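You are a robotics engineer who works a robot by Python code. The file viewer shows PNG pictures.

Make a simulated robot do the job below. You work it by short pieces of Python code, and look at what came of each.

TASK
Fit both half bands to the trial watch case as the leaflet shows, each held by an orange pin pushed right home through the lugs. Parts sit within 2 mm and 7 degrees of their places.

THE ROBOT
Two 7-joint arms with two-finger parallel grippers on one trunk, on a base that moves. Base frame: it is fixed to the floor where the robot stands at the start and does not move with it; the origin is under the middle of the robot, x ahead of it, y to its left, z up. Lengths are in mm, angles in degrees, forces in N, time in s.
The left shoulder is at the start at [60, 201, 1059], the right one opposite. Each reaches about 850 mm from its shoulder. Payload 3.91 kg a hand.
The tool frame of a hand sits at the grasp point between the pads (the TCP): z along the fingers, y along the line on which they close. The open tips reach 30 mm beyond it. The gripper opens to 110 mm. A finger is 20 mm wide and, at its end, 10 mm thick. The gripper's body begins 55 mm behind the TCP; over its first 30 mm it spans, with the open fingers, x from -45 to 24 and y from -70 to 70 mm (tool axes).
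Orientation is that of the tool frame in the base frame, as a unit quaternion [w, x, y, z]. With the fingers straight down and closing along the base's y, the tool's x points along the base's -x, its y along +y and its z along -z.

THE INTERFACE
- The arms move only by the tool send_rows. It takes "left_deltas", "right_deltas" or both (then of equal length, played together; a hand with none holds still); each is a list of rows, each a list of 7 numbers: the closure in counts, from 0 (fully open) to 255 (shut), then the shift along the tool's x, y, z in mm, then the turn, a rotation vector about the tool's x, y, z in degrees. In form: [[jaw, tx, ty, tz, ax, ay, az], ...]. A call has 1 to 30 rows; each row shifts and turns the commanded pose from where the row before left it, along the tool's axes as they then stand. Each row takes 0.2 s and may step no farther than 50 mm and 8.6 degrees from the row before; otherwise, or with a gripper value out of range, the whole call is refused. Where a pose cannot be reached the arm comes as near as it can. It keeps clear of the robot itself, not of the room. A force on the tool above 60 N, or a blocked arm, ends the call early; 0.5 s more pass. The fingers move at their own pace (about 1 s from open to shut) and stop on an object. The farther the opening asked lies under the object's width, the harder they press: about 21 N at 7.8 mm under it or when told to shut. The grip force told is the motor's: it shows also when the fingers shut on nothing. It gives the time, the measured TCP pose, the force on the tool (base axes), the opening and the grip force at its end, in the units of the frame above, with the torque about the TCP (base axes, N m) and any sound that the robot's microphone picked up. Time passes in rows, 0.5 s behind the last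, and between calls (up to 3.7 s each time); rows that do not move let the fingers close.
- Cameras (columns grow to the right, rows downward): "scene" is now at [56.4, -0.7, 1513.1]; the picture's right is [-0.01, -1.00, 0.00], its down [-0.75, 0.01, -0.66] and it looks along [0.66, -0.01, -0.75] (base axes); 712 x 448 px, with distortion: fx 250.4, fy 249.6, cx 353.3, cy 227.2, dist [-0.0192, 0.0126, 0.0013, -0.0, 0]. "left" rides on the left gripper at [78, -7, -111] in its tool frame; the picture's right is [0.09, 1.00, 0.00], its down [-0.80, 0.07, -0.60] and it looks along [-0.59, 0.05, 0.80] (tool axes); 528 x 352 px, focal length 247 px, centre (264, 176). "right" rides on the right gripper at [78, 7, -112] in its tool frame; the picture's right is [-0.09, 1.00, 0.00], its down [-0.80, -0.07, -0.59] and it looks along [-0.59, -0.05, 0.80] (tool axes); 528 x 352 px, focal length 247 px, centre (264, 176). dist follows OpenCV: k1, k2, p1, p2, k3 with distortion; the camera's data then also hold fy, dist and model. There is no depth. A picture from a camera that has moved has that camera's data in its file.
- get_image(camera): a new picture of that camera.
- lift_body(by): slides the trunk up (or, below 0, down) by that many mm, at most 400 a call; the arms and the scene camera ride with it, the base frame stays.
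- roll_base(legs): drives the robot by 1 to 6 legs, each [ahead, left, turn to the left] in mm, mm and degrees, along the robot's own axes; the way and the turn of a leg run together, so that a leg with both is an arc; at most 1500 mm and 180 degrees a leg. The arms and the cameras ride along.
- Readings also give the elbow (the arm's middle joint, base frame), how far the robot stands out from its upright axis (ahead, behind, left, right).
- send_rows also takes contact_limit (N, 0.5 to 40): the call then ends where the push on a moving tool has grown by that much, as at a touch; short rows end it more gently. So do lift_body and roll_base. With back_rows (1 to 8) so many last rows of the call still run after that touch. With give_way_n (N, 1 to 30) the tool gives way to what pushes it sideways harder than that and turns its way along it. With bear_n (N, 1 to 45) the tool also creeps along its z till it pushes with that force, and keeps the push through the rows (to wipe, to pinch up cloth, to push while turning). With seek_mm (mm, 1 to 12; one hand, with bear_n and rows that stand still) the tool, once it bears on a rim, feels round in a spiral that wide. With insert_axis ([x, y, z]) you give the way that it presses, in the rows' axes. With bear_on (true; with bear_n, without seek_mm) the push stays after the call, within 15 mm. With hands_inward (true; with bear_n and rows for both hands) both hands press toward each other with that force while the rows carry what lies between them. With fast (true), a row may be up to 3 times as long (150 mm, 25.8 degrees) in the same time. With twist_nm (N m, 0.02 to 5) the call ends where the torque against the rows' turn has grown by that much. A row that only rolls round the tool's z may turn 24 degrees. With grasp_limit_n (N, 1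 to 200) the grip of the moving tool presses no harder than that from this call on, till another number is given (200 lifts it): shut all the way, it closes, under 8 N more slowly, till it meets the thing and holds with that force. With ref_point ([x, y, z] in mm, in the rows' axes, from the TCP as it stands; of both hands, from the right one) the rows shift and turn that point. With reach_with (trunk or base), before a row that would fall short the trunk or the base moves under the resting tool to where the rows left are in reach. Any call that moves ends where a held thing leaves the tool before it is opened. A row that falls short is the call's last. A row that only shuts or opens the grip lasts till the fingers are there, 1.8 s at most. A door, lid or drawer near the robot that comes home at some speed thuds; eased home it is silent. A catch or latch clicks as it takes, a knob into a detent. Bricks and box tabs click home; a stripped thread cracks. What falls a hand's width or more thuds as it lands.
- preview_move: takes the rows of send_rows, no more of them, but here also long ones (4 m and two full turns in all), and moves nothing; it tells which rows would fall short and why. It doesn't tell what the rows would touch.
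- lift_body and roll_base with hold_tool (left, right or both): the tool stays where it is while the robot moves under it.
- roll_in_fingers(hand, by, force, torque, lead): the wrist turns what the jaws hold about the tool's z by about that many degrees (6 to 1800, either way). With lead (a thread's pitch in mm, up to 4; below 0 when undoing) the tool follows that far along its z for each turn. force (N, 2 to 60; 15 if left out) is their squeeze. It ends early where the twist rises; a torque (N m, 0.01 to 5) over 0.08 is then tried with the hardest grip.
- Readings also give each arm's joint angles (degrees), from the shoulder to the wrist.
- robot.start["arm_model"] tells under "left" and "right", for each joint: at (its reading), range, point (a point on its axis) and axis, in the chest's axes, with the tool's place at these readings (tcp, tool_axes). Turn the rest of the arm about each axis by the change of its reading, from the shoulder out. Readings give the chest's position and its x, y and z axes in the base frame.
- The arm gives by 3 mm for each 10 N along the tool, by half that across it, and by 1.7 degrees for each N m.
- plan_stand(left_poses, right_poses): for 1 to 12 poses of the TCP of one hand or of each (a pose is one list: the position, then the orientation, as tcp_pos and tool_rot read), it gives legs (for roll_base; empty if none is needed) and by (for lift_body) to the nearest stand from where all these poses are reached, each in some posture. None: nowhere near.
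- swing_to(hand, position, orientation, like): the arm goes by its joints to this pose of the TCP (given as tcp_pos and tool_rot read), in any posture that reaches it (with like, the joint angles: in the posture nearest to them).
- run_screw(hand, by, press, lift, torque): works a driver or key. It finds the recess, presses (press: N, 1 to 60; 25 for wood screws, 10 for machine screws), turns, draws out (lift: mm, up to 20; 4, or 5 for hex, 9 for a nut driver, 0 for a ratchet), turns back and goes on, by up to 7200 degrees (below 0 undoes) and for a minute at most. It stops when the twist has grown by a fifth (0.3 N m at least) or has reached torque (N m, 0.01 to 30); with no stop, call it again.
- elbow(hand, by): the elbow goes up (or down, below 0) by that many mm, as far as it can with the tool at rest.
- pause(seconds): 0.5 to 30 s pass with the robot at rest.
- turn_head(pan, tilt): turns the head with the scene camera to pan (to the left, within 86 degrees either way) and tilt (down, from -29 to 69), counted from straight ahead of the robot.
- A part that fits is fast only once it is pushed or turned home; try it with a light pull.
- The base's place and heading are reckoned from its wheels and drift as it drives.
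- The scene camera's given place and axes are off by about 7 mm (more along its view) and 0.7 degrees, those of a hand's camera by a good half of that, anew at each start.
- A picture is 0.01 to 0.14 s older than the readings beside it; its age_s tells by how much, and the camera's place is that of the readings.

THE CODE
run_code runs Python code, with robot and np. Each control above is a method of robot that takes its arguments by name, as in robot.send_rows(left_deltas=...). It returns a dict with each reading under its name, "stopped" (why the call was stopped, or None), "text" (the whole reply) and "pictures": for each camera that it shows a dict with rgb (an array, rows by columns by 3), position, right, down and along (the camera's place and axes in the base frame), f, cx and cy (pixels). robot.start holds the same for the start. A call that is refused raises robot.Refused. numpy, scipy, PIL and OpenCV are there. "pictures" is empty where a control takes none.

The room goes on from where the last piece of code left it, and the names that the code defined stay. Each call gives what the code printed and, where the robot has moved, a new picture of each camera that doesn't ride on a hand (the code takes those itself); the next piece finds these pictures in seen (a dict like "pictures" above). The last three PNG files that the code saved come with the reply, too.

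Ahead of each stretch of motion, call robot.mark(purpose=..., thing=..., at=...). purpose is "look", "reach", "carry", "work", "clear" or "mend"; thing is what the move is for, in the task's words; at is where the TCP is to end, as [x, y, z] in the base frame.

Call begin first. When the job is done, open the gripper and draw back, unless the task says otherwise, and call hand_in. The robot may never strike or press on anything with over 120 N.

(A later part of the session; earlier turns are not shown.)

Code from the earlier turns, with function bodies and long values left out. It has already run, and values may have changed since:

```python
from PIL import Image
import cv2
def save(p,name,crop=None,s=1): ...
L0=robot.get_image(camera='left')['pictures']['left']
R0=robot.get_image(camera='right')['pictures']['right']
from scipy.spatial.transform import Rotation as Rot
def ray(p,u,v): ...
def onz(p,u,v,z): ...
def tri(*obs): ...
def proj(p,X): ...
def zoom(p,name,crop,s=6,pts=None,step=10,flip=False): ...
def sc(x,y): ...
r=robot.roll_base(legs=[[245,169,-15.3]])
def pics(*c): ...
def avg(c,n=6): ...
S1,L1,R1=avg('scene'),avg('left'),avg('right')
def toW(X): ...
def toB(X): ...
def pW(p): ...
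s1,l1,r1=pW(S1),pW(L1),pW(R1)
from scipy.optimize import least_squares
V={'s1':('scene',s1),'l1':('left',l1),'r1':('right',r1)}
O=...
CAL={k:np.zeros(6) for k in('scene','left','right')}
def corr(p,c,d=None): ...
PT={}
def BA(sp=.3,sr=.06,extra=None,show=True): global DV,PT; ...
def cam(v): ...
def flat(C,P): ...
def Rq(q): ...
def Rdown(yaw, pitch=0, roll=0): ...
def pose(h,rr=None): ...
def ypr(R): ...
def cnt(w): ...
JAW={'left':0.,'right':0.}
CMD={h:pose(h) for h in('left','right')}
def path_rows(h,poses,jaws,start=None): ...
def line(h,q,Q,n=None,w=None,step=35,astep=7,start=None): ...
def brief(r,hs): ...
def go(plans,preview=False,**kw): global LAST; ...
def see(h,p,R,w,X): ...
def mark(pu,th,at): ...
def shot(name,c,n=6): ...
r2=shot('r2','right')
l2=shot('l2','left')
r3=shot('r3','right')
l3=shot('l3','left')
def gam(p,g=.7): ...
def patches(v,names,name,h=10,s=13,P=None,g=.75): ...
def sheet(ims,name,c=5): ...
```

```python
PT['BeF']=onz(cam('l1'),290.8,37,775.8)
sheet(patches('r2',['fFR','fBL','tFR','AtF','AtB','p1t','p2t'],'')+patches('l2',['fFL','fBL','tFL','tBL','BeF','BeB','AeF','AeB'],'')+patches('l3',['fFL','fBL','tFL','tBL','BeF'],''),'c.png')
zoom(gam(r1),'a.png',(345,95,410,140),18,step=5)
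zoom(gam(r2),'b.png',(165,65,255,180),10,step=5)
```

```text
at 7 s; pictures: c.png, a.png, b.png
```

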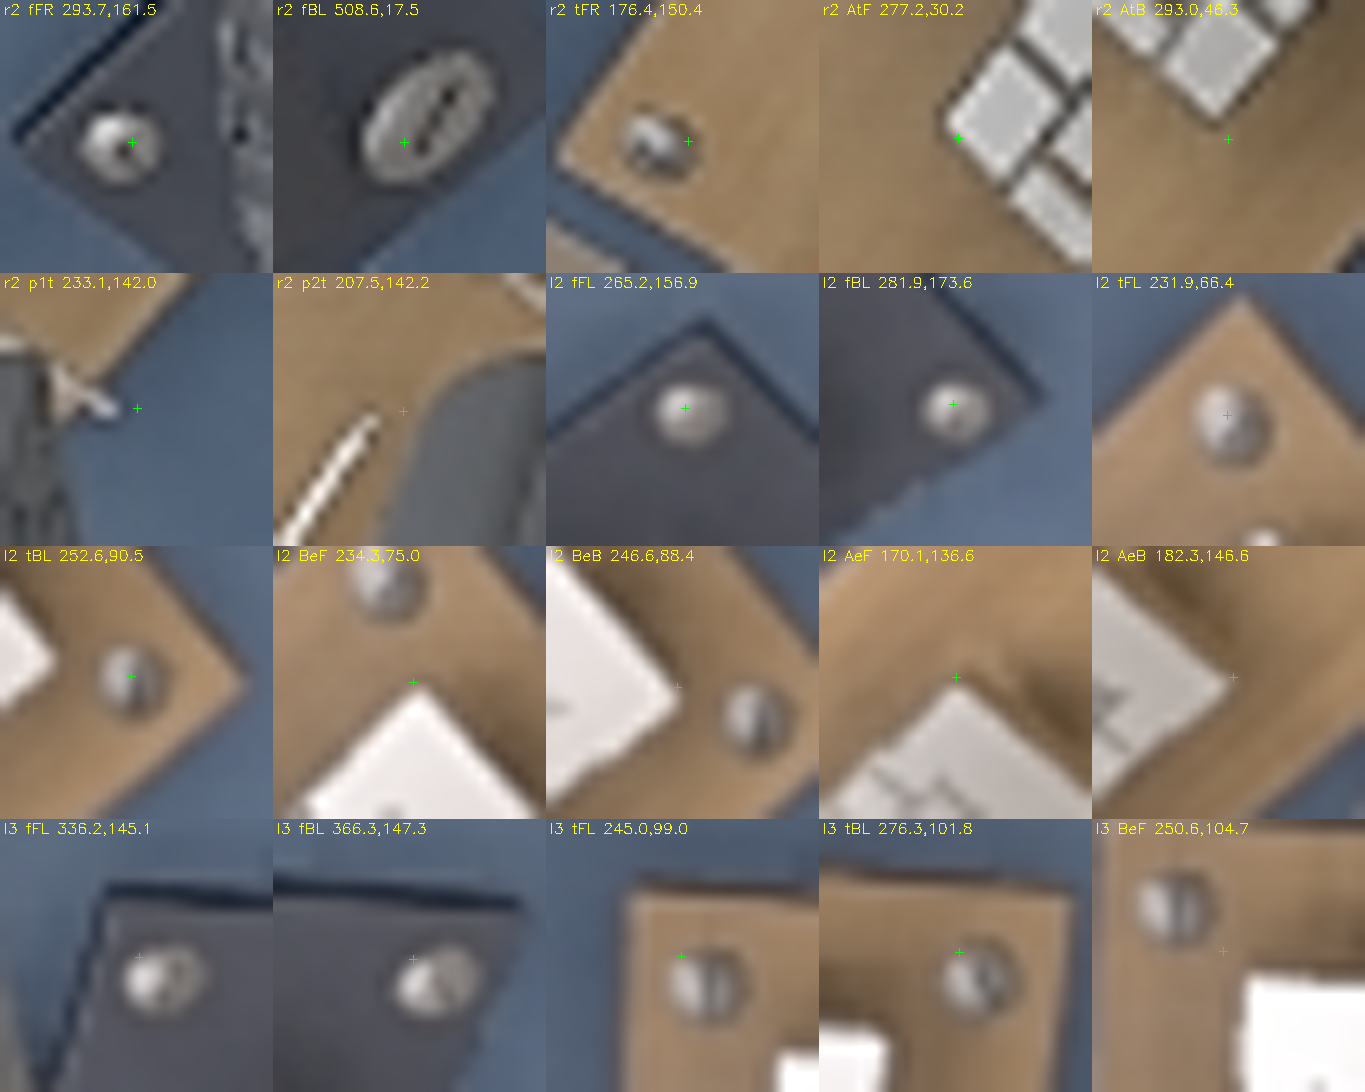

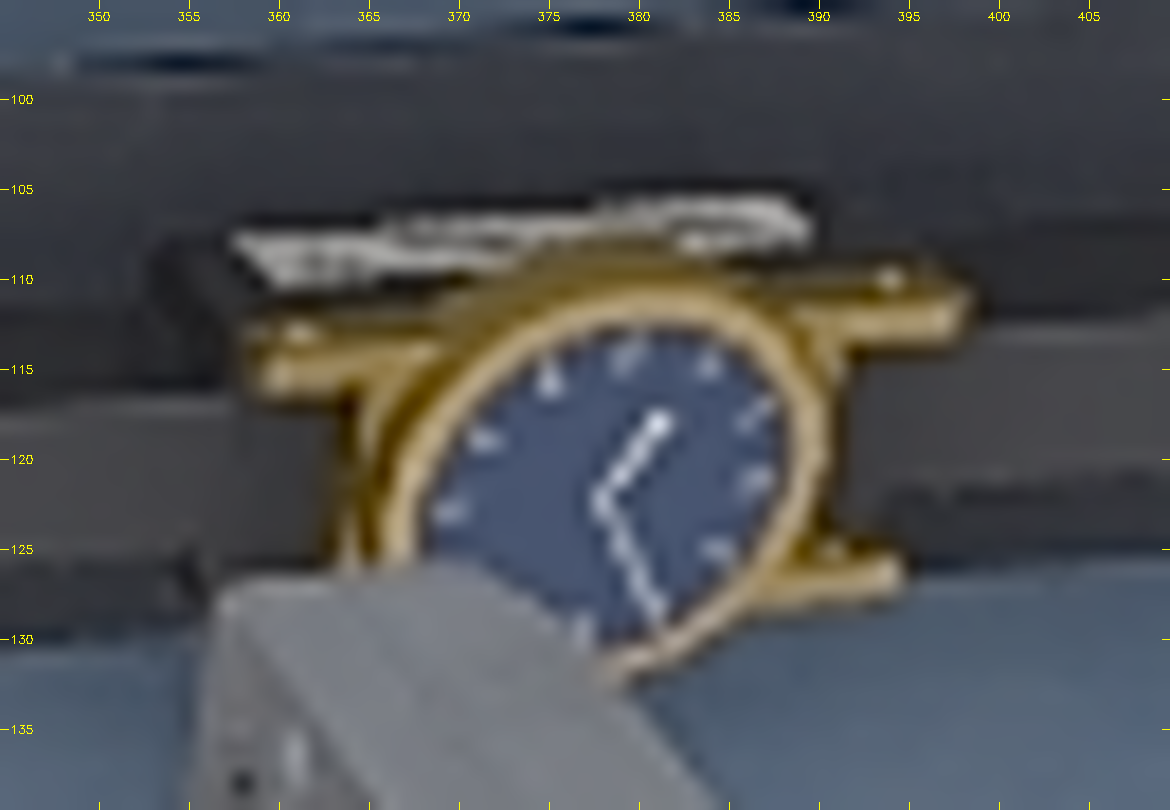

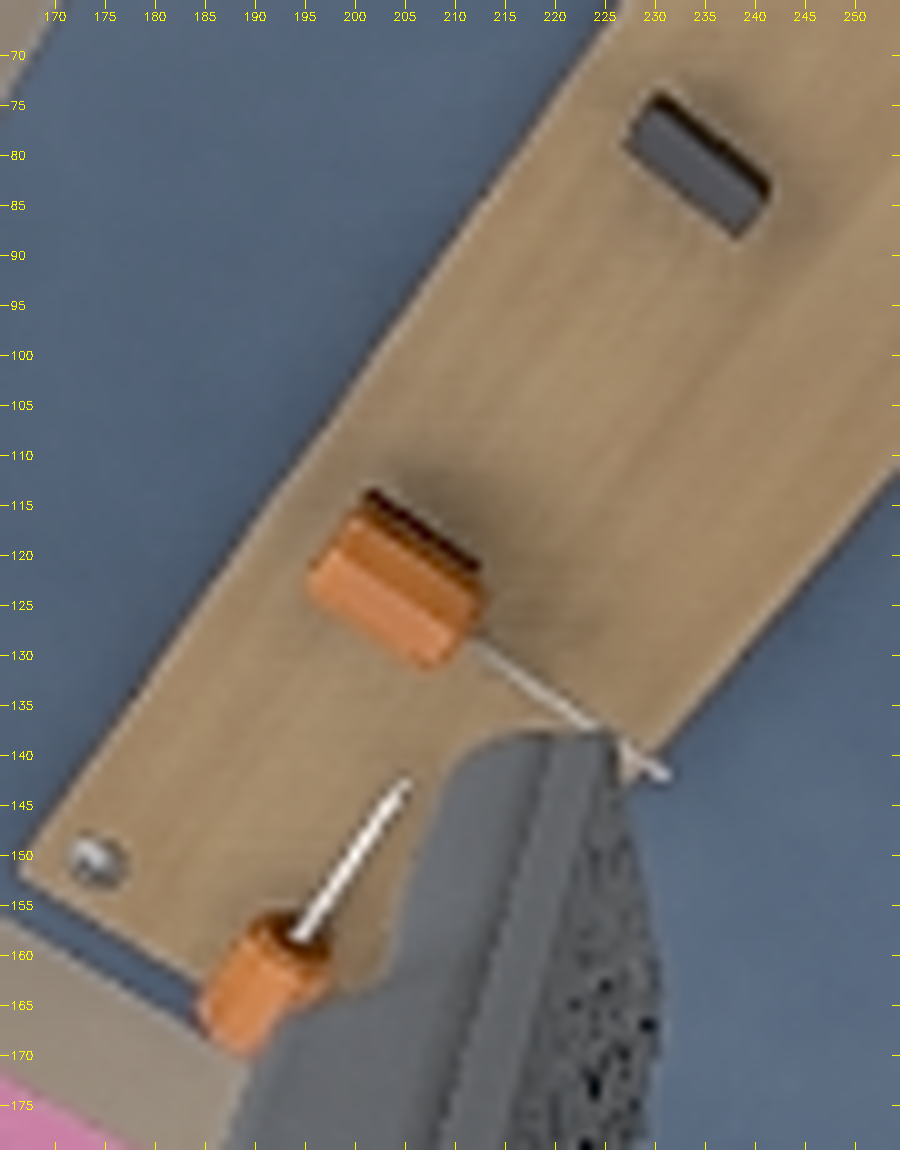

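```python
O['r2']=dict(fFR=(292.85,161.95),fBL=(510.45,15.65),tFR=(174.25,150.6),AtF=(276,29),AtB=(292.15,45.15),p1t=(231.7,142.2),p2t=(205.5,142.4),LF1=(424.9,68.5),LF2=(427.6,71.2),LB2=(438.6,86.2),LB1=(440.6,88.8),RF1=(371.3,115.7),RF2=(373.4,117.9),RB2=(385.2,129.8),RB1=(387.3,131.9),LFi=(418.4,79.4),LBi=(429.8,93.8),RFi=(381,111.2),laLb=(406.8,67.2),laLt=(411.5,69.8),laRb=(367.3,102.8),laRt=(371,106),dial=(407,104.2),hLF=(418.7,71.7),hLB=(432,88.6),hRF=(373.7,111.1),hRB=(387.2,125.2))
O['r3']=dict(AeF=(245.7,73.7),AeB=(280.2,70.6),AtF=(257.7,165.6),AtB=(283.8,163.7),LF1=(472.3,68),LF2=(479,67.5),LB2=(519.8,64.2),LB1=(526.3,63.5),RF1=(437.4,160.2),RF2=(442.7,159.8),RB2=(474.8,157.3),RB1=(480.1,157),LFi=(472.3,85.3),LBi=(511.3,81.6),RFi=(447.4,147.8),laLb=(441.8,68),laLt=(451,72),laRb=(420,134.7),laRt=(427.2,141.4),dial=(481.5,120.3),hLF=(464.3,74.8),hLB=(509.5,70.8),hRF=(436,151.2),hRB=(472.6,148.6))
O['r1'].update(dial=(377.9,122.1),laRb=(357.2,107.6),laRt=(360,110.5),hLF=(394,110.1),hRF=(361.2,113))
O['l2']=dict(fFL=(265.75,157.3),fBL=(282.2,174.2),tFL=(232.35,67.25),tBL=(252.9,91.05),BeF=(234.7,75.1),BeB=(247,89.55),AeF=(170.2,136.9),AeB=(182.2,147.3))
O['l3']=dict(fFL=(338.2,146.9),fBL=(368.2,149.1),tFL=(247.1,101.3),tBL=(278,104),BeF=(252.3,106.5))
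for v in O:
    for n in('BtF','BtB'): O[v].pop(n,None)
BA(extra=flat)
for v in('r2','r3','l2','l3'):
    q=V[v][1]; p,R=q['tool']; print(v,R.T@(q['position']-p),R.T@q['along']*100,R.T@q['right']*100)
```

```text
scene [-2.17  1.53 11.46  0.12 -0.1   0.54] +- [3.54 3.33 2.74 0.24 0.23 0.18]
left [-0.7   3.08 -2.14 -0.13 -0.09  0.06] +- [0.98 1.64 1.89 0.19 0.14 0.13]
right [-1.44 -0.64  2.39  0.1   0.38  0.01] +- [0.73 1.36 1.83 0.15 0.13 0.13]
l1 [-0.18  0.06  0.08  0.02  0.04 -0.01] ({}, 0.15)
r1 [-0.12 -0.02  0.02  0.01  0.04  0.01] ({}, 0.12)
s1 [ 0.01  0.01 -0.02  0.01 -0.   -0.  ] ({}, 0.21)
r2 [ 0.4  -0.1   0.1  -0.03 -0.08  0.01] ({}, 0.11)
r3 [-0.18  0.19 -0.14  0.03  0.02 -0.01] ({}, 0.07)
l2 [ 0.19 -0.22  0.04 -0.05 -0.04  0.02] ({}, 0.14)
l3 [-0.05  0.07 -0.08  0.02  0.02 -0.01] ({}, 0.11)
AeB [406.6   65.66 782.62] +- [0.48 0.51 2.34]
AeF [384.13  65.46 781.81] +- [0.5  0.52 2.32]
AtB [406.12  -7.78 780.56] +- [0.52 0.52 2.3 ]
AtF [384.59  -7.71 780.38] +- [0.53 0.53 2.29]
BeB [405.5  200.1  782.18] +- [0.54 0.57 2.41]
BeF [382.68 199.91 780.99] +- [0.55 0.59 2.65]
LB1 [545.08  61.61 801.3 ] +- [0.82 0.54 2.37]
LB2 [541.29  61.63 801.52] +- [0.8  0.53 2.36]
LBi [541.48  51.98 801.41] +- [0.8  0.54 2.36]
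LF1 [515.77  61.64 800.61] +- [0.72 0.52 2.37]
LF2 [519.06  61.77 801.35] +- [0.69 0.51 2.35]
LFi [519.08  51.89 801.68] +- [0.69 0.52 2.35]
RB1 [545.41  -0.75 801.56] +- [0.84 0.64 2.38]
RB2 [541.75  -0.74 801.43] +- [0.83 0.64 2.38]
RF1 [515.67  -0.8  801.51] +- [0.72 0.62 2.36]
RF2 [519.48  -0.85 801.44] +- [0.73 0.62 2.36]
RFi [519.56   8.92 801.18] +- [0.72 0.6  2.36]
dial [530.42  30.49 805.82] +- [0.61 0.54 2.29]
fBL [552.17 146.39 770.73] +- [0.57 0.53 2.35]
fBR [ 552.09 -110.6   770.71] +- [1.02 0.82 2.36]
fFL [508.1  146.27 770.68] +- [0.54 0.54 2.35]
fFR [ 508.15 -110.75  770.72] +- [0.78 0.71 2.35]
hLB [541.46  57.   796.99] +- [0.8  0.53 2.38]
hLF [515.65  56.94 796.82] +- [0.58 0.5  2.31]
hRB [541.5    3.84 796.92] +- [0.82 0.62 2.39]
hRF [515.9    3.91 796.81] +- [0.59 0.54 2.31]
laLb [515.93  55.66 774.01] +- [0.72 0.5  2.45]
laLt [515.9   55.54 784.31] +- [0.7  0.51 2.41]
laRb [516.37   4.95 772.71] +- [0.62 0.54 2.37]
laRt [515.71   5.45 784.8 ] +- [0.62 0.54 2.34]
p1t [ 423.37 -134.43  781.64] +- [0.72 0.74 2.41]
p2t [ 400.1  -160.93  772.45] +- [0.76 0.79 2.42]
tBL [415.23 201.24 768.76] +- [0.51 0.53 2.35]
tBR [ 415.43 -200.54  768.78] +- [0.95 0.85 2.36]
tFL [375.04 201.37 768.77] +- [0.55 0.56 2.35]
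tFR [ 375.28 -200.49  768.78] +- [0.87 0.9  2.35]
r2 [  79.98    6.07 -112.02] [-59.03  -5.19  80.57] [-8.83 99.6  -0.05]
r3 [  78.35    7.7  -112.14] [-59.24  -4.79  80.41] [-8.68 99.62 -0.45]
l2 [  76.97   -6.91 -111.18] [-59.1   5.2  80.5] [ 8.71 99.62 -0.05]
l3 [  76.95   -6.41 -110.75] [-59.35   5.22  80.32] [ 8.99 99.59  0.17]
at 7 s; pictures: none, as the robot has not moved
```

```python
def multi(items,name,s=12,step=5,g=.7):
    ims=[]
    for p,c in items:
        zoom(gam(p,g),'/tmp/_t.bmp',c,s,step=step); ims.append(np.array(Image.open('/tmp/_t.bmp')))
    Image.fromarray(np.hstack(ims)).save(name)
multi([(r1,(135,135,190,200)),(r1,(345,118,400,183))],'a.png')
multi([(r3,(185,130,240,195)),(r3,(292,122,347,187))],'b.png')
multi([(l3,(185,118,240,183)),(l3,(292,125,347,190))],'c.png')
for P_,rr,h in((L0,robot.start,'left'),(R0,robot.start,'right'),(L1,r,'left'),(R1,r,'right')):
    q=pW(P_); p,R=pose(h,rr); print(h,R.T@(q['position']-p),R.T@q['along']*100,R.T@q['right']*100)
```

```text
left [  76.54   -8.07 -110.23] [-59.35   5.18  80.31] [ 8.52 99.64 -0.13]
right [  78.7     8.57 -113.62] [-59.31  -5.1   80.35] [-8.87 99.61 -0.23]
left [  77.82   -6.9  -109.64] [-59.38   5.07  80.3 ] [ 8.72 99.62  0.16]
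right [  78.59    6.97 -112.35] [-59.22  -5.32  80.39] [-8.89 99.6   0.04]
at 7 s; pictures: a.png, b.png, c.png
```

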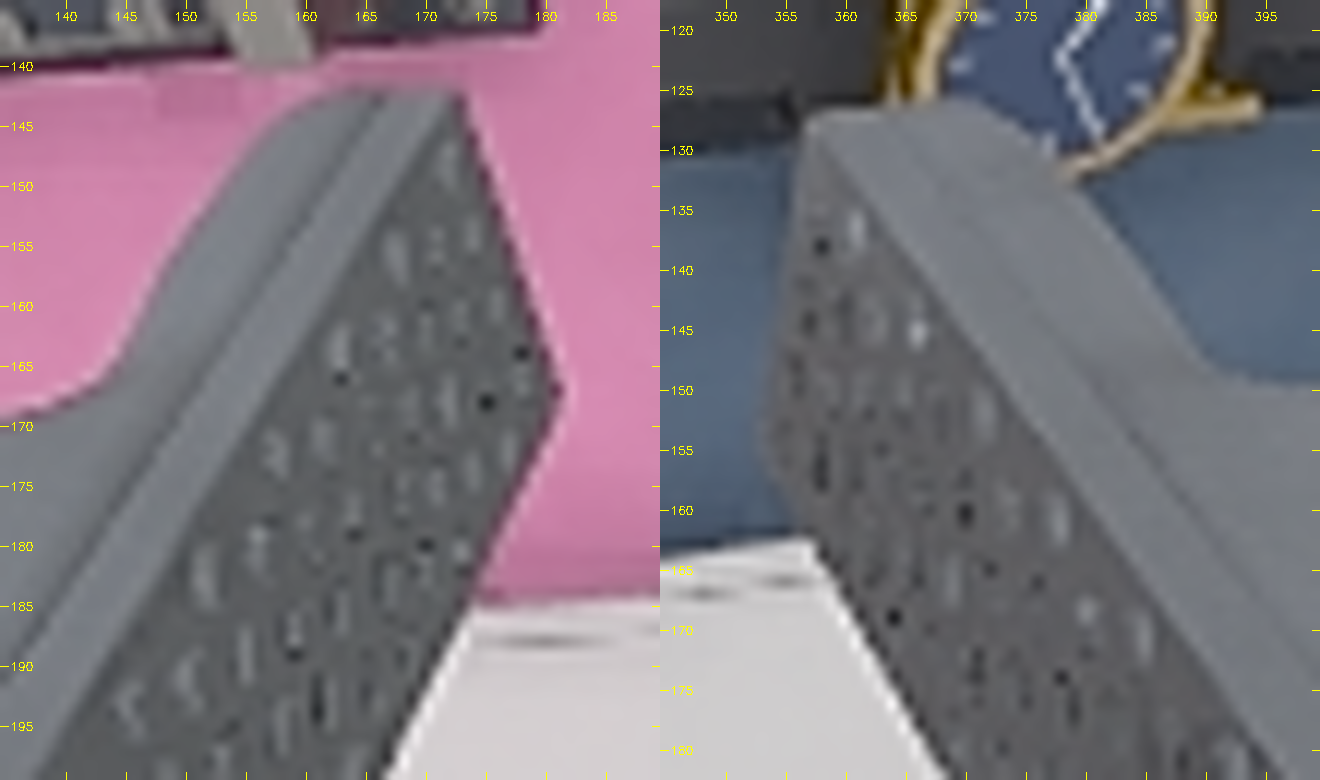

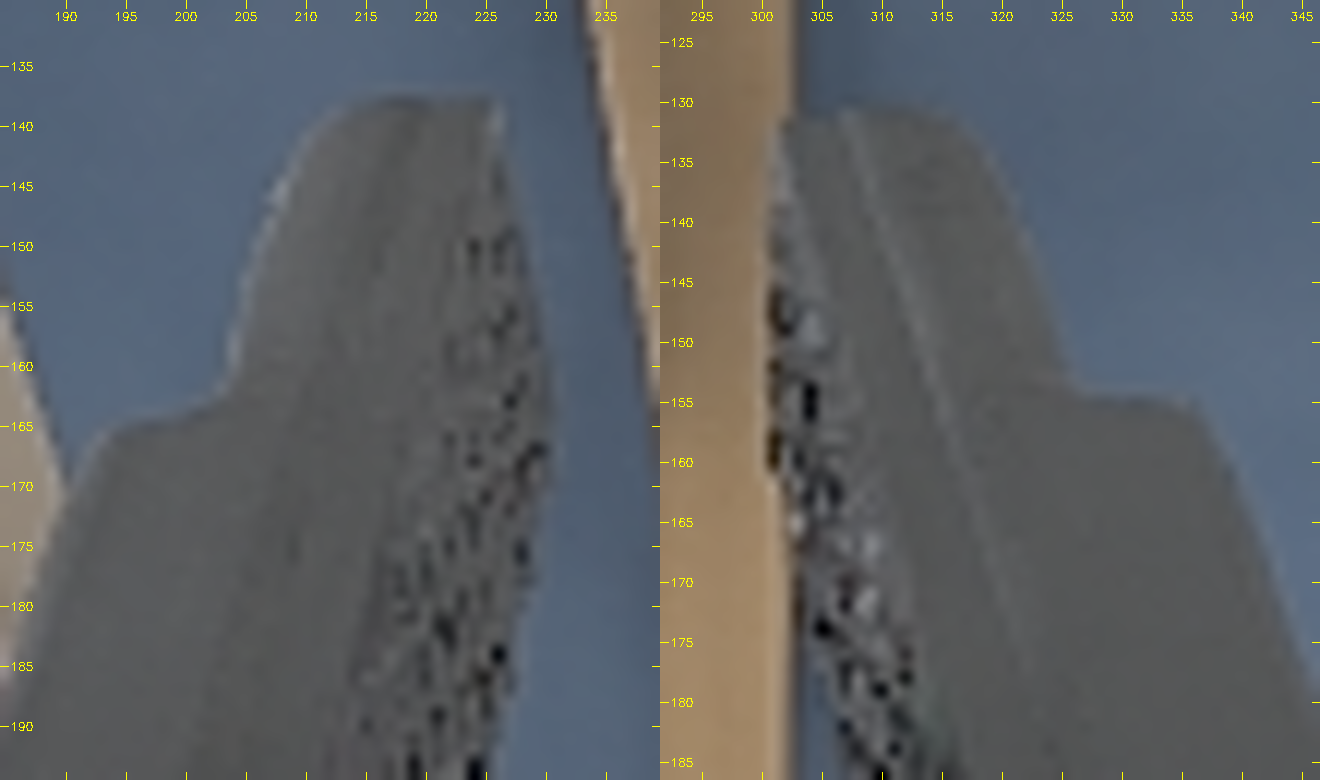

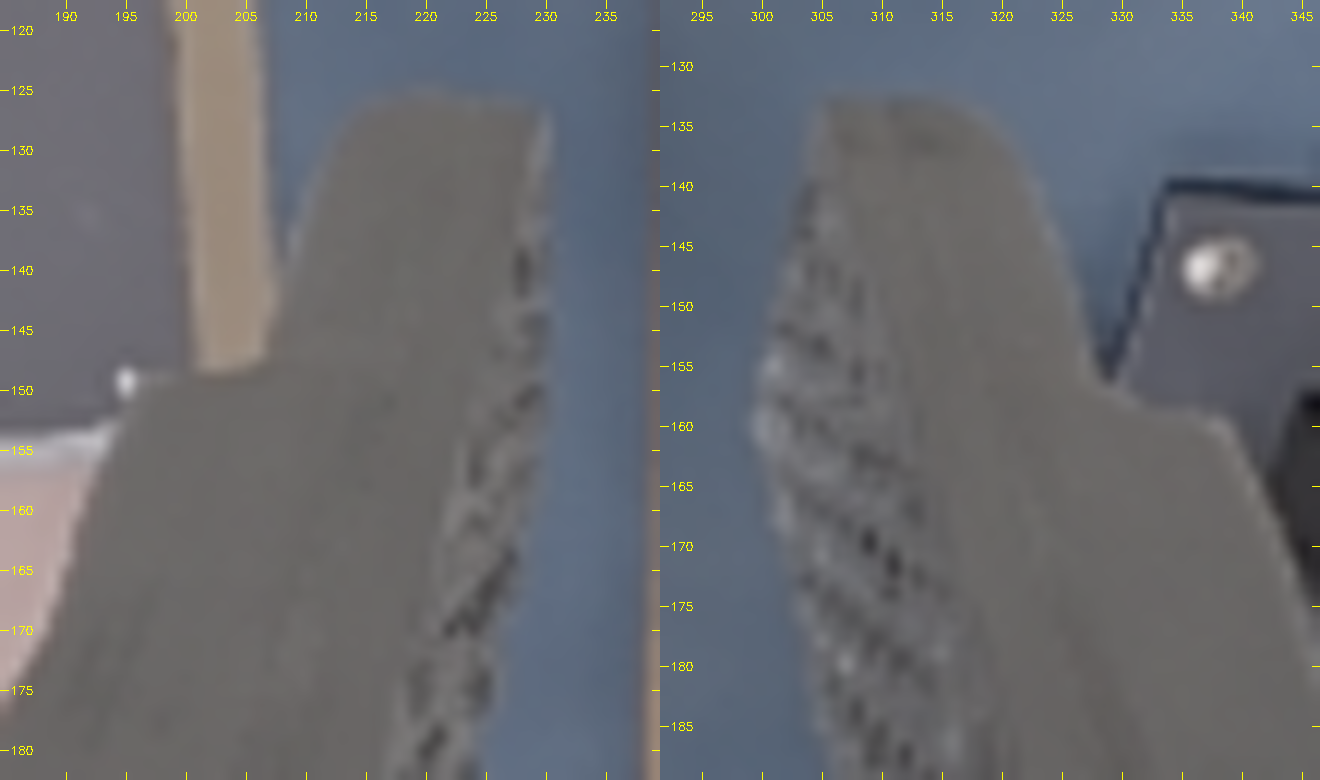

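```python
def nomcam(h):
    sg=1 if h=='right' else -1; Rz=Rot.from_euler('z',5*sg,degrees=True).as_matrix(); a=np.radians(36.5)
    return dict(position=Rz@np.array([78.3,0,-111.5]),right=Rz@np.array([0,1.,0]),down=Rz@np.array([-np.cos(a),0,-np.sin(a)]),along=Rz@np.array([-np.sin(a),0,np.cos(a)]),f=247.,cx=264.,cy=176.)
FT={'right':[(110,[(173,141.8),(181.8,167.5),(356.2,126.8),(352.3,153.8)]),(43.9,[(226.4,137.4),(230.8,163.8),(301.5,131.2),(300.3,158)])],
'left':[(110,[(174.3,121.3),(178.3,148.3),(357.8,137.3),(348.3,162.5)]),(44.1,[(230.5,126.2),(230,153.5),(304.7,132.4),(299,159.5)])]}
def fres(h,c,hw=10,gap=0):
    o=[]
    for w,uv in FT[h]:
        g=(w+gap)/2; o+=list((proj(corr(nomcam(h),c),np.array([[hw,-g,30],[-hw,-g,30],[hw,g,30],[-hw,g,30]]))-np.array(uv)).ravel())
    return np.array(o)
for h in FT:
    s=least_squares(lambda x:np.r_[fres(h,x[:6],x[6],x[7])/.3,x[:6]/np.array([2.2,2.2,3.3,.25,.25,.25])],np.r_[np.zeros(6),10,0]); print(h,s.x,fres(h,s.x[:6],*s.x[6:]))
```

```text
right [-1.1  -3.18  4.31  0.15  0.27  0.24  9.59  1.95] [ 0.12  0.03  0.12 -0.2   0.09 -0.1   0.03  0.3  -0.52  0.07  0.28 -0.31 -0.63  0.08  0.56  0.08]
left [-1.29 -0.76  5.79 -0.02  0.01 -0.4   9.49  0.89] [ 0.2  -0.08 -0.16  0.67 -0.21 -0.1   0.16  0.37 -0.11 -0.1   0.04 -0.29 -0.04  0.18  0.12 -0.65]
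at 7 s; pictures: none, as the robot has not moved
```

```python
def fres2(h,c):
    # nuisance terms (half width, gap) are solved linearly
    e=fres(h,c,9.7,1.); J=np.stack([fres(h,c,10.7,1.)-e,fres(h,c,9.7,2.)-e],1)
    A=np.vstack([J/.35,np.diag([1/.5,1/1.])]); b=np.r_[e/.35,0,0]; x=np.linalg.lstsq(A,-b,rcond=None)[0]; return A@x+b
def ex(C,P):
    z=np.array([P[k][2] for k in('LF1','LF2','LB1','LB2','RF1','RF2','RB1','RB2')])
    return np.r_[flat(C,P),(z-z.mean())/.1,fres2('right',C['right']),fres2('left',C['left'])]
BA(sp=.6,sr=.1,extra=ex)
def tcp_of(v):
    h=V[v][0]; q=cam(v); n=corr(nomcam(h),CAL[h]); M=np.stack([q[k] for k in('right','down','along')],1); N=np.stack([n[k] for k in('right','down','along')],1)
    R=M@N.T; return q['position']-R@n['position'],R
for v in('r1','r2','r3','l1','l2','l3'): p,R=tcp_of(v); print(v,p,ypr(R))
```

```text
scene [-2.06  2.96 16.37 -0.05 -0.09  0.51] +- [3.54 3.45 2.35 0.25 0.24 0.18]
left [-1.03 -0.9   4.28 -0.15 -0.11 -0.17] +- [0.39 0.45 0.66 0.16 0.13 0.09]
right [-0.97 -3.37  6.09  0.16  0.25  0.05] +- [0.43 0.4  0.63 0.14 0.14 0.09]
l1 [-0.77  0.51  0.89  0.06  0.07 -0.16] ({}, 0.17)
r1 [-0.04  0.02 -0.11 -0.01  0.04  0.09] ({}, 0.13)
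s1 [ 0.02  0.04 -0.11  0.02  0.   -0.01] ({}, 0.22)
r2 [ 0.62 -0.15 -0.29 -0.06 -0.02  0.07] ({'LF1': (0.6, 0.1)}, 0.13)
r3 [-0.36  0.1  -0.61  0.03  0.04  0.01] ({}, 0.07)
l2 [ 0.25 -0.33  0.12 -0.05 -0.06  0.  ] ({}, 0.11)
l3 [ 0.22 -0.16  0.22 -0.04 -0.05 -0.01] ({}, 0.1)
AeB [406.55  65.66 777.44] +- [0.48 0.48 1.14]
AeF [384.1   65.48 776.72] +- [0.48 0.48 1.12]
AtB [406.    -7.77 775.31] +- [0.5  0.51 1.05]
AtF [384.48  -7.68 775.15] +- [0.5  0.51 1.04]
BeB [405.21 199.44 777.49] +- [0.55 0.57 1.28]
BeF [382.57 199.2  775.98] +- [0.53 0.59 1.64]
LB1 [544.87  61.48 796.16] +- [0.73 0.53 1.05]
LB2 [541.26  61.47 796.16] +- [0.72 0.52 1.05]
LBi [541.27  51.86 796.24] +- [0.9  0.54 1.23]
LF1 [515.18  61.63 796.14] +- [0.65 0.5  1.05]
LF2 [518.95  61.66 796.16] +- [0.66 0.5  1.05]
LFi [518.93  51.79 796.52] +- [0.78 0.51 1.19]
RB1 [545.29  -0.88 796.16] +- [0.78 0.58 1.05]
RB2 [541.53  -0.83 796.16] +- [0.77 0.58 1.05]
RF1 [515.55  -0.9  796.16] +- [0.69 0.56 1.05]
RF2 [519.31  -0.93 796.16] +- [0.7  0.56 1.05]
RFi [519.36   8.87 795.96] +- [0.8  0.59 1.2 ]
dial [530.24  30.39 800.61] +- [0.71 0.52 1.07]
fBL [551.75 146.17 765.27] +- [0.73 0.58 1.17]
fBR [ 551.99 -110.76  765.24] +- [1.02 0.88 1.19]
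fFL [507.65 145.98 765.22] +- [0.66 0.57 1.18]
fFR [ 508.04 -110.83  765.25] +- [0.74 0.77 1.18]
hLB [541.26  56.87 791.82] +- [0.91 0.53 1.27]
hLF [515.52  56.84 791.64] +- [0.68 0.5  1.11]
hRB [541.26   3.77 791.68] +- [0.91 0.62 1.28]
hRF [515.73   3.84 791.55] +- [0.67 0.54 1.1 ]
laLb [515.8   55.56 768.79] +- [0.82 0.52 1.4 ]
laLt [515.77  55.44 779.12] +- [0.79 0.51 1.31]
laRb [516.21   4.87 767.39] +- [0.7  0.56 1.23]
laRt [515.54   5.38 779.52] +- [0.7  0.55 1.17]
p1t [ 423.35 -134.59  775.95] +- [0.66 0.8  1.31]
p2t [ 400.08 -161.14  766.71] +- [0.68 0.85 1.32]
tBL [414.91 200.61 763.91] +- [0.54 0.55 1.18]
tBR [ 415.13 -200.67  763.92] +- [0.84 0.94 1.19]
tFL [374.96 200.63 763.91] +- [0.54 0.56 1.19]
tFR [ 374.98 -200.54  763.91] +- [0.74 0.95 1.18]
r1 [ 421.62 -150.18 1078.57] [-0.12 -0.16 -0.05]
r2 [408.01 -53.49 945.17] [-45.08   0.11  -0.12]
r3 [392.95  28.72 841.23] [-90.13  -0.18   0.04]
l1 [ 416.34  169.21 1030.05] [-0.15 -0.11  0.07]
l2 [401.2  235.54 995.16] [-45.08   0.34  -0.15]
l3 [396.13 239.15 965.33] [-90.17   0.46  -0.15]
at 7 s; pictures: none, as the robot has not moved
```

```python
mark('reach','short half band',(395.3,30,796.5))
go({'right':line('right',(396.2,31.2,797.4),Rdown(-89.9,0.1),n=4,w=38)})
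r4=shot('r4','right'); p,R=tcp_of('r4'); print(p,ypr(R))
zoom(gam(r4),'a.png',(150,0,528,225),3.6,pts=proj(cam('r4'),np.array([PT[k] for k in('AeF','AeB','AtF','AtB','hLF','hRF','laLb','laLt','laRb','laRt')])))
```

```text
t 7.7 stopped: None
right pos [396.78  29.49 798.2 ] ypr [-90.16  -0.05  -0.25] | cmd [396.2  31.2 797.4] [-89.9   0.1   0. ] | F [0.07 0.85 0.1 ] T [-0.01 -0.01  0.  ] open 37.8 grip 0.0
  > right joints allow a turn about the tool's z of: [100.0, -350.0]
chest [264.2, 133.3, 1057.0] [259.1, 132.9, -16.1]
[396.77  30.9  798.79] [-90.04  -0.1   -0.18]
at 8 s; pictures: scene, a.png
```

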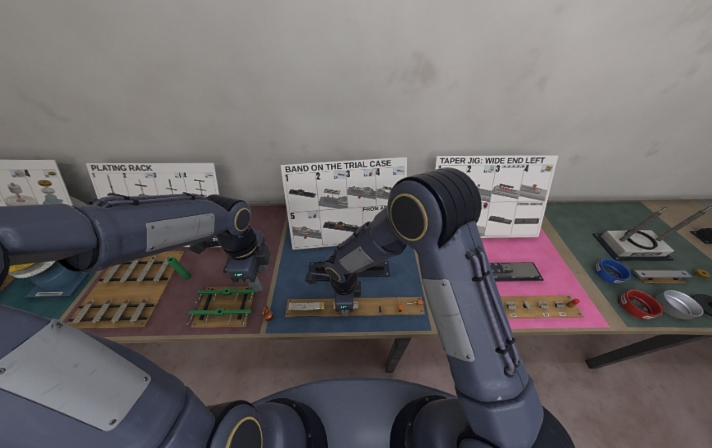

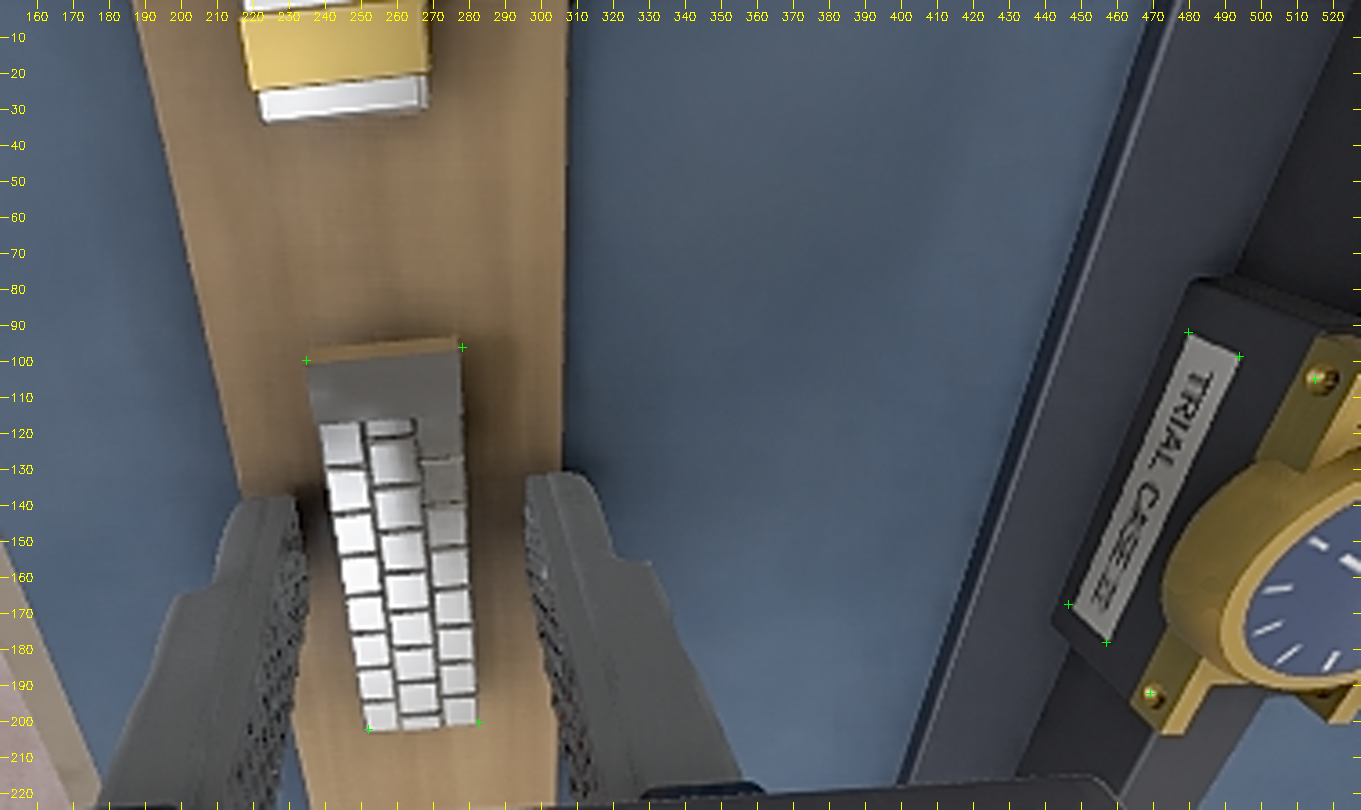

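```python
def hold(h,n=1,w=None,j=None,start=None):
    return [start or CMD[h]]*n,[j if j is not None else JAW[h] if w is None else cnt(w)]*n
def cat(*pls): return sum([list(p[0]) for p in pls],[]),sum([list(p[1]) for p in pls],[])
a=line('right',(395.0,31.0,795.8),Rdown(-89.9,0.1),n=1,w=32)
go({'right':cat(a,hold('right',1,j=255,start=a[0][-1]))})
r5=shot('r5','right'); p,R=tcp_of('r5'); print(p,ypr(R))
multi([(r4,(225,85,295,210)),(r5,(225,85,295,210))],'a.png',s=9)
multi([(r4,(440,85,528,210)),(r5,(440,85,528,210))],'b.png',s=8)
```

```text
t 8.4 stopped: None
right pos [395.38  30.75 798.1 ] ypr [-90.16  -0.05  -0.25] | cmd [395.   31.  795.8] [-89.9   0.1   0. ] | F [0.41 0.01 0.8 ] T [-0.05 -0.02  0.01] open 21.1 grip 21.7
  > right joints allow a turn about the tool's z of: [100.0, -350.0]
chest [264.1, 133.3, 1057.0] [259.1, 132.9, -16.1]
[394.41  31.44 798.31] [-90.16  -0.08  -0.1 ]
at 8 s; pictures: scene, a.png, b.png
```

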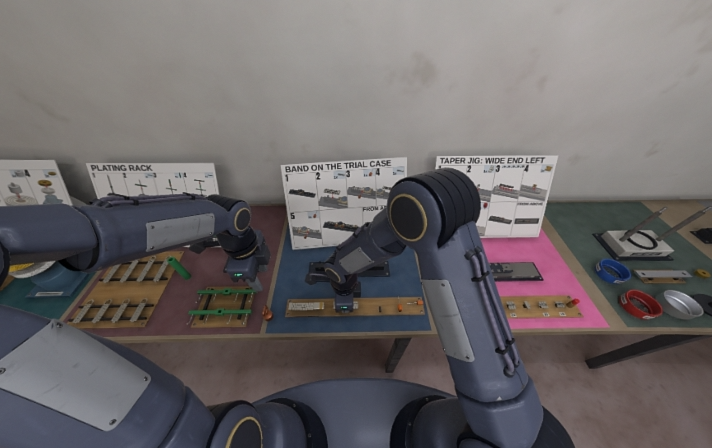

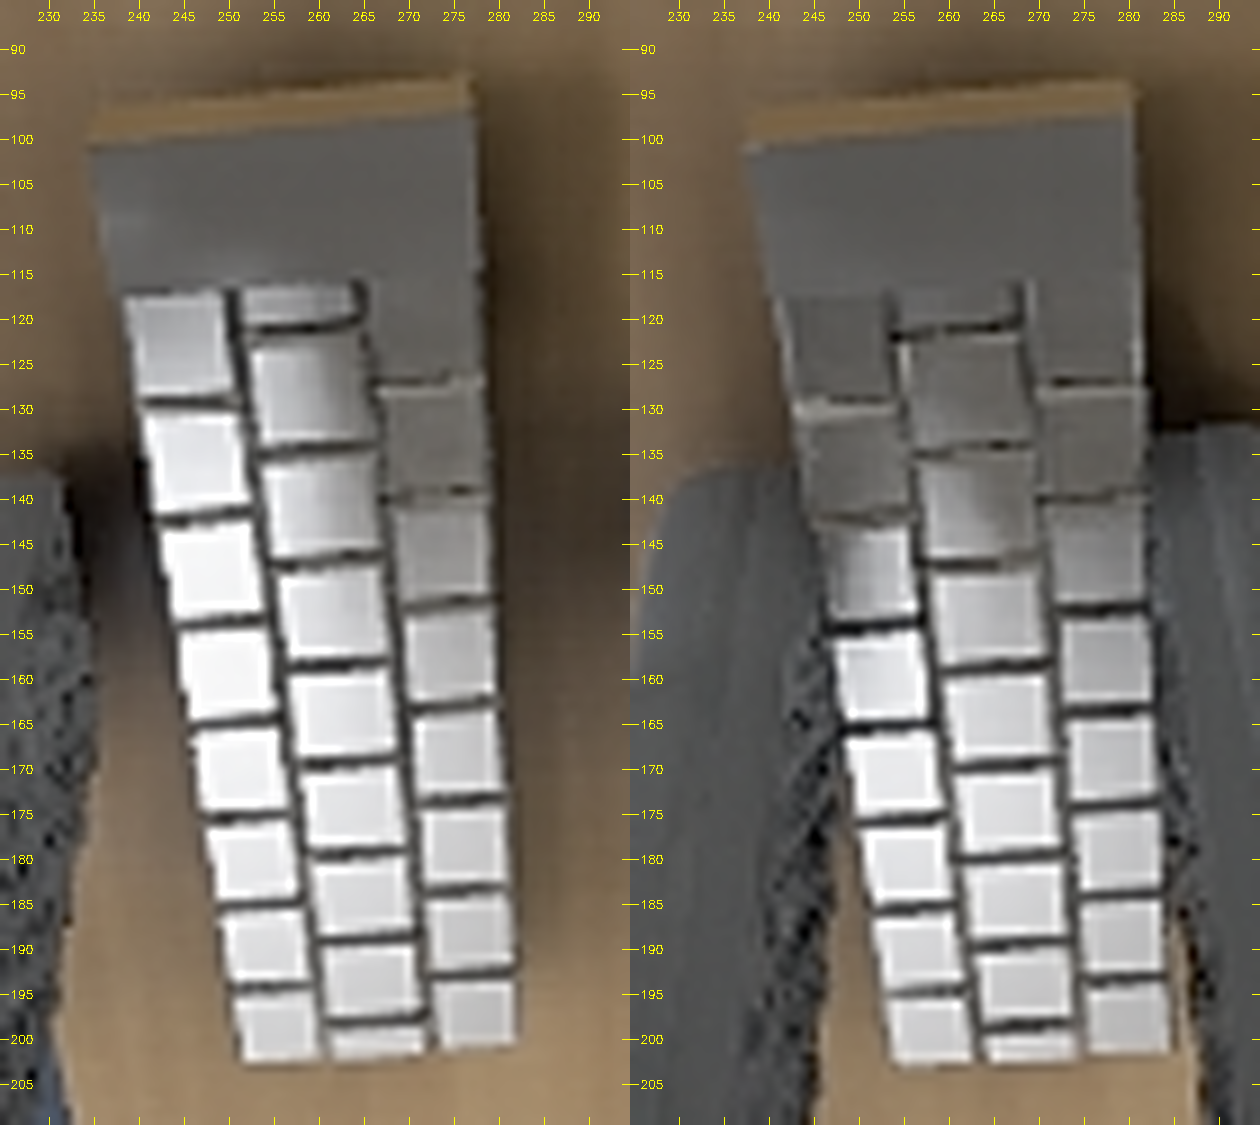

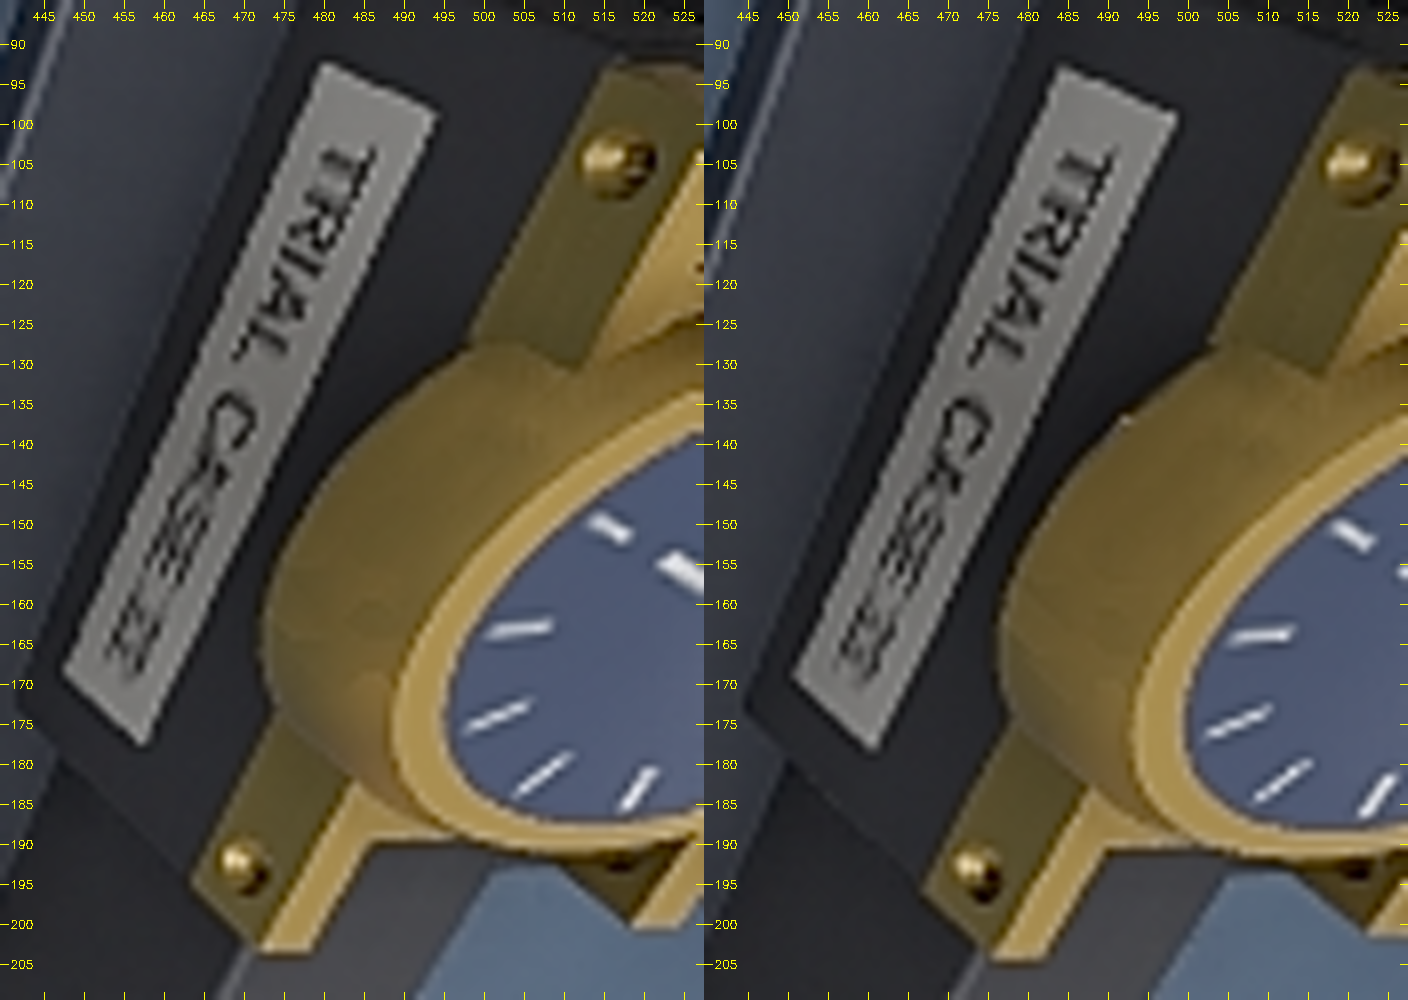

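```python
O['r4']=dict(AeF=(234.2,101),AeB=(277.6,97),AtF=(251.2,203),AtB=(282.2,200.8),laLb=(479.6,91.9),laLt=(494.8,98.6),laRb=(446.9,168.2),laRt=(457.6,178.1),hLF=(516.8,105),hRF=(470,193.1),RF1=(471.6,203.6),RF2=(478.3,203.6),RB2=(518.2,200.8),RB1=(524.2,200.6),RFi=(485.7,190),LF0=(515.2,92.5),RF0=(463.2,194.7))
O['r5']=dict(AeF=(237,101),AeB=(280.8,97),AtF=(253.7,203.3),AtB=(284.8,201.4),laLb=(484,92.4),laLt=(499.2,98.9),laRb=(450.3,169),laRt=(460.9,178.6),hLF=(521.8,106),hRF=(473.9,194),RF1=(475.6,204.7),RF2=(482.2,204.4),RB2=(522.7,201.7),RFi=(489.8,190.8),LF0=(520.5,92.8),RF0=(466.6,195.7))
O['r3'].update(LF0=(464.3,65),RF0=(431.5,154))
BA(sp=.6,sr=.1,extra=ex)
p,R=tcp_of('r5'); print('tcp',p,ypr(R))
HA={k:R.T@(PT[k]-p) for k in('AeF','AeB','AtF','AtB')}; print(HA)
def onplane(p,u,v,ax,val):
    o,d=ray(p,u,v); return o+d*(val-o[ax])/d[ax]
print('bottom',onplane(cam('r5'),259,95,1,PT['AeF'][1]))
print('beam top edge',[onplane(cam('r3'),*uv,2,787.3) for uv in[(476,65),(482,48),(502.5,62),(438,162),(459,158)]])
```

```text
scene [-2.14  2.98 17.   -0.05 -0.1   0.53] +- [3.55 3.44 2.31 0.25 0.24 0.18]
left [-0.95 -0.99  4.17 -0.19 -0.14 -0.18] +- [0.38 0.44 0.66 0.15 0.12 0.09]
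right [-0.96 -3.34  6.14  0.17  0.26  0.06] +- [0.41 0.37 0.6  0.13 0.14 0.09]
l1 [-0.88  0.5   0.87  0.07  0.08 -0.16] ({}, 0.17)
r1 [-0.09  0.21 -0.09  0.03  0.04  0.1 ] ({}, 0.12)
s1 [ 0.02  0.05 -0.12  0.02  0.   -0.01] ({}, 0.22)
r2 [ 0.47  0.    0.01 -0.05 -0.02  0.07] ({}, 0.14)
r3 [-0.56  0.16 -0.16  0.04  0.05  0.03] ({}, 0.14)
l2 [ 0.21 -0.39  0.17 -0.07 -0.05  0.  ] ({}, 0.11)
l3 [ 0.16 -0.28  0.28 -0.07 -0.05 -0.02] ({}, 0.11)
r4 [-0.11  0.14 -0.28 -0.01 -0.06 -0.07] ({}, 0.14)
r5 [ 0.68 -0.38 -0.58  0.01  0.05  0.06] ({}, 0.11)
AeB [406.3   65.78 778.33] +- [0.36 0.43 0.98]
AeF [383.92  65.54 777.76] +- [0.36 0.42 0.94]
AtB [405.73  -7.52 775.73] +- [0.38 0.47 0.81]
AtF [384.22  -7.4  775.8 ] +- [0.38 0.47 0.8 ]
BeB [404.97 199.33 778.41] +- [0.49 0.52 1.17]
BeF [382.42 199.09 776.73] +- [0.48 0.55 1.58]
LB1 [544.52  61.61 796.74] +- [0.6  0.48 0.83]
LB2 [540.91  61.6  796.74] +- [0.59 0.48 0.83]
LBi [540.89  52.01 796.86] +- [0.81 0.5  1.06]
LF0 [516.37  61.3  787.74] +- [1.15 0.6  1.37]
LF1 [514.86  61.76 796.72] +- [0.53 0.46 0.83]
LF2 [518.62  61.79 796.74] +- [0.54 0.46 0.83]
LFi [518.57  51.94 797.15] +- [0.7  0.47 1.03]
RB1 [544.74  -0.73 796.73] +- [0.62 0.53 0.83]
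RB2 [541.24  -0.6  796.74] +- [0.61 0.52 0.83]
RF0 [515.01  -0.15 789.18] +- [1.18 1.12 1.41]
RF1 [515.25  -0.61 796.73] +- [0.54 0.51 0.83]
RF2 [519.02  -0.74 796.74] +- [0.55 0.51 0.83]
RFi [519.28   9.08 796.3 ] +- [0.62 0.54 0.88]
dial [529.85  30.58 801.25] +- [0.61 0.48 0.9 ]
fBL [551.25 146.13 766.14] +- [0.66 0.53 1.04]
fBR [ 551.41 -110.33  766.11] +- [0.94 0.83 1.05]
fFL [507.23 145.96 766.09] +- [0.59 0.54 1.04]
fFR [ 507.56 -110.37  766.12] +- [0.65 0.71 1.04]
hLB [540.88  57.01 792.45] +- [0.82 0.49 1.09]
hLF [515.13  57.05 792.64] +- [0.56 0.44 0.84]
hRB [540.88   3.98 792.29] +- [0.82 0.59 1.1 ]
hRF [515.18   4.09 792.59] +- [0.54 0.5  0.84]
laLb [515.5   55.66 769.04] +- [0.67 0.47 1.03]
laLt [515.57  55.64 779.58] +- [0.64 0.46 0.96]
laRb [515.71   5.13 768.46] +- [0.56 0.51 0.93]
laRt [515.29   5.61 779.93] +- [0.56 0.51 0.89]
p1t [ 423.06 -134.11  776.7 ] +- [0.57 0.74 1.19]
p2t [ 399.82 -160.6   767.48] +- [0.58 0.79 1.2 ]
tBL [414.67 200.52 764.79] +- [0.47 0.5  1.06]
tBR [ 414.84 -200.04  764.8 ] +- [0.77 0.87 1.08]
tFL [374.81 200.53 764.79] +- [0.48 0.51 1.07]
tFR [ 374.78 -199.87  764.78] +- [0.65 0.87 1.07]
tcp [395.07  31.06 797.73] [-90.1   -0.08  -0.16]
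{'AeF': array([ 34.44, -11.16,  20.04]), 'AeB': array([34.72, 11.22, 19.41]), 'AtF': array([-38.5 , -10.73,  21.9 ]), 'AtB': array([-38.59,  10.79,  21.91])}
bottom [395.08  65.54 771.33]
beam top edge [array([523.77,  60.65, 787.3 ]), array([523.4 ,  69.93, 787.3 ]), array([538.95,  60.99, 787.3 ]), array([523.67,  -9.19, 787.3 ]), array([538.46,  -6.9 , 787.3 ])]
at 8 s; pictures: none, as the robot has not moved
```

```python
print(onz(cam('r3'),247.7,88.8,778),onz(cam('r3'),280.6,86,778))
def sm(t): t=np.clip(t,0,1); return t*t*(3-2*t)
p0=CMD['right'][0]; p1=np.array([529.8,89.0,832.])
poses=[(p0+[0,0,8],Rdown(-89.9)),(p0+[0,0,22],Rdown(-88))]
n=22
for i in range(1,n+1):
    t=i/n; q=p0+(p1-p0)*sm(t*1.05); q[2]=(p0[2]+22)*(1-t)+p1[2]*t+26*np.sin(np.pi*t)**.7
    poses.append((q,Rdown(-88+178.25*t)))
pl={'right':(poses,[255]*len(poses))}
go(pl,preview=True)
mark('carry','short half band',(529.8,87,816))
go(pl)
r6=shot('r6','right'); p,R=tcp_of('r6'); print(p,ypr(R))
LUG=['LF1','LF2','LB1','LB2','RF1','RF2','RB1','RB2','LFi','LBi','RFi','dial']
zoom(gam(r6),'a.png',(180,0,350,225),5,pts=proj(cam('r6'),np.array([PT[k] for k in LUG]+[p+R@x for x in HA.values()])))
```

```text
[384.06  56.11 778.  ] [406.16  55.98 778.  ]
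every row is in reach
t 12.8 stopped: stopped in row 21 (right hand): the held thing left the tool; the commanded pose is now the measured one
right pos [522.6   86.52 846.8 ] ypr [58.04  0.08  0.21] | cmd [522.6   86.52 846.8 ] [58.04  0.08  0.21] | F [-0.23  0.45  0.8 ] T [-0.03 -0.04  0.01] open 0.1 grip 16.4
  > right joints allow a turn about the tool's z of: [220.0, -180.0]
  > stopped in row 21 (right hand): the held thing left the tool; the commanded pose is now the measured one
chest [264.6, 133.2, 1056.7] [259.1, 132.9, -16.1]
[522.26  85.3  847.73] [57.94  0.11  0.23]
at 13 s; pictures: scene, a.png
```

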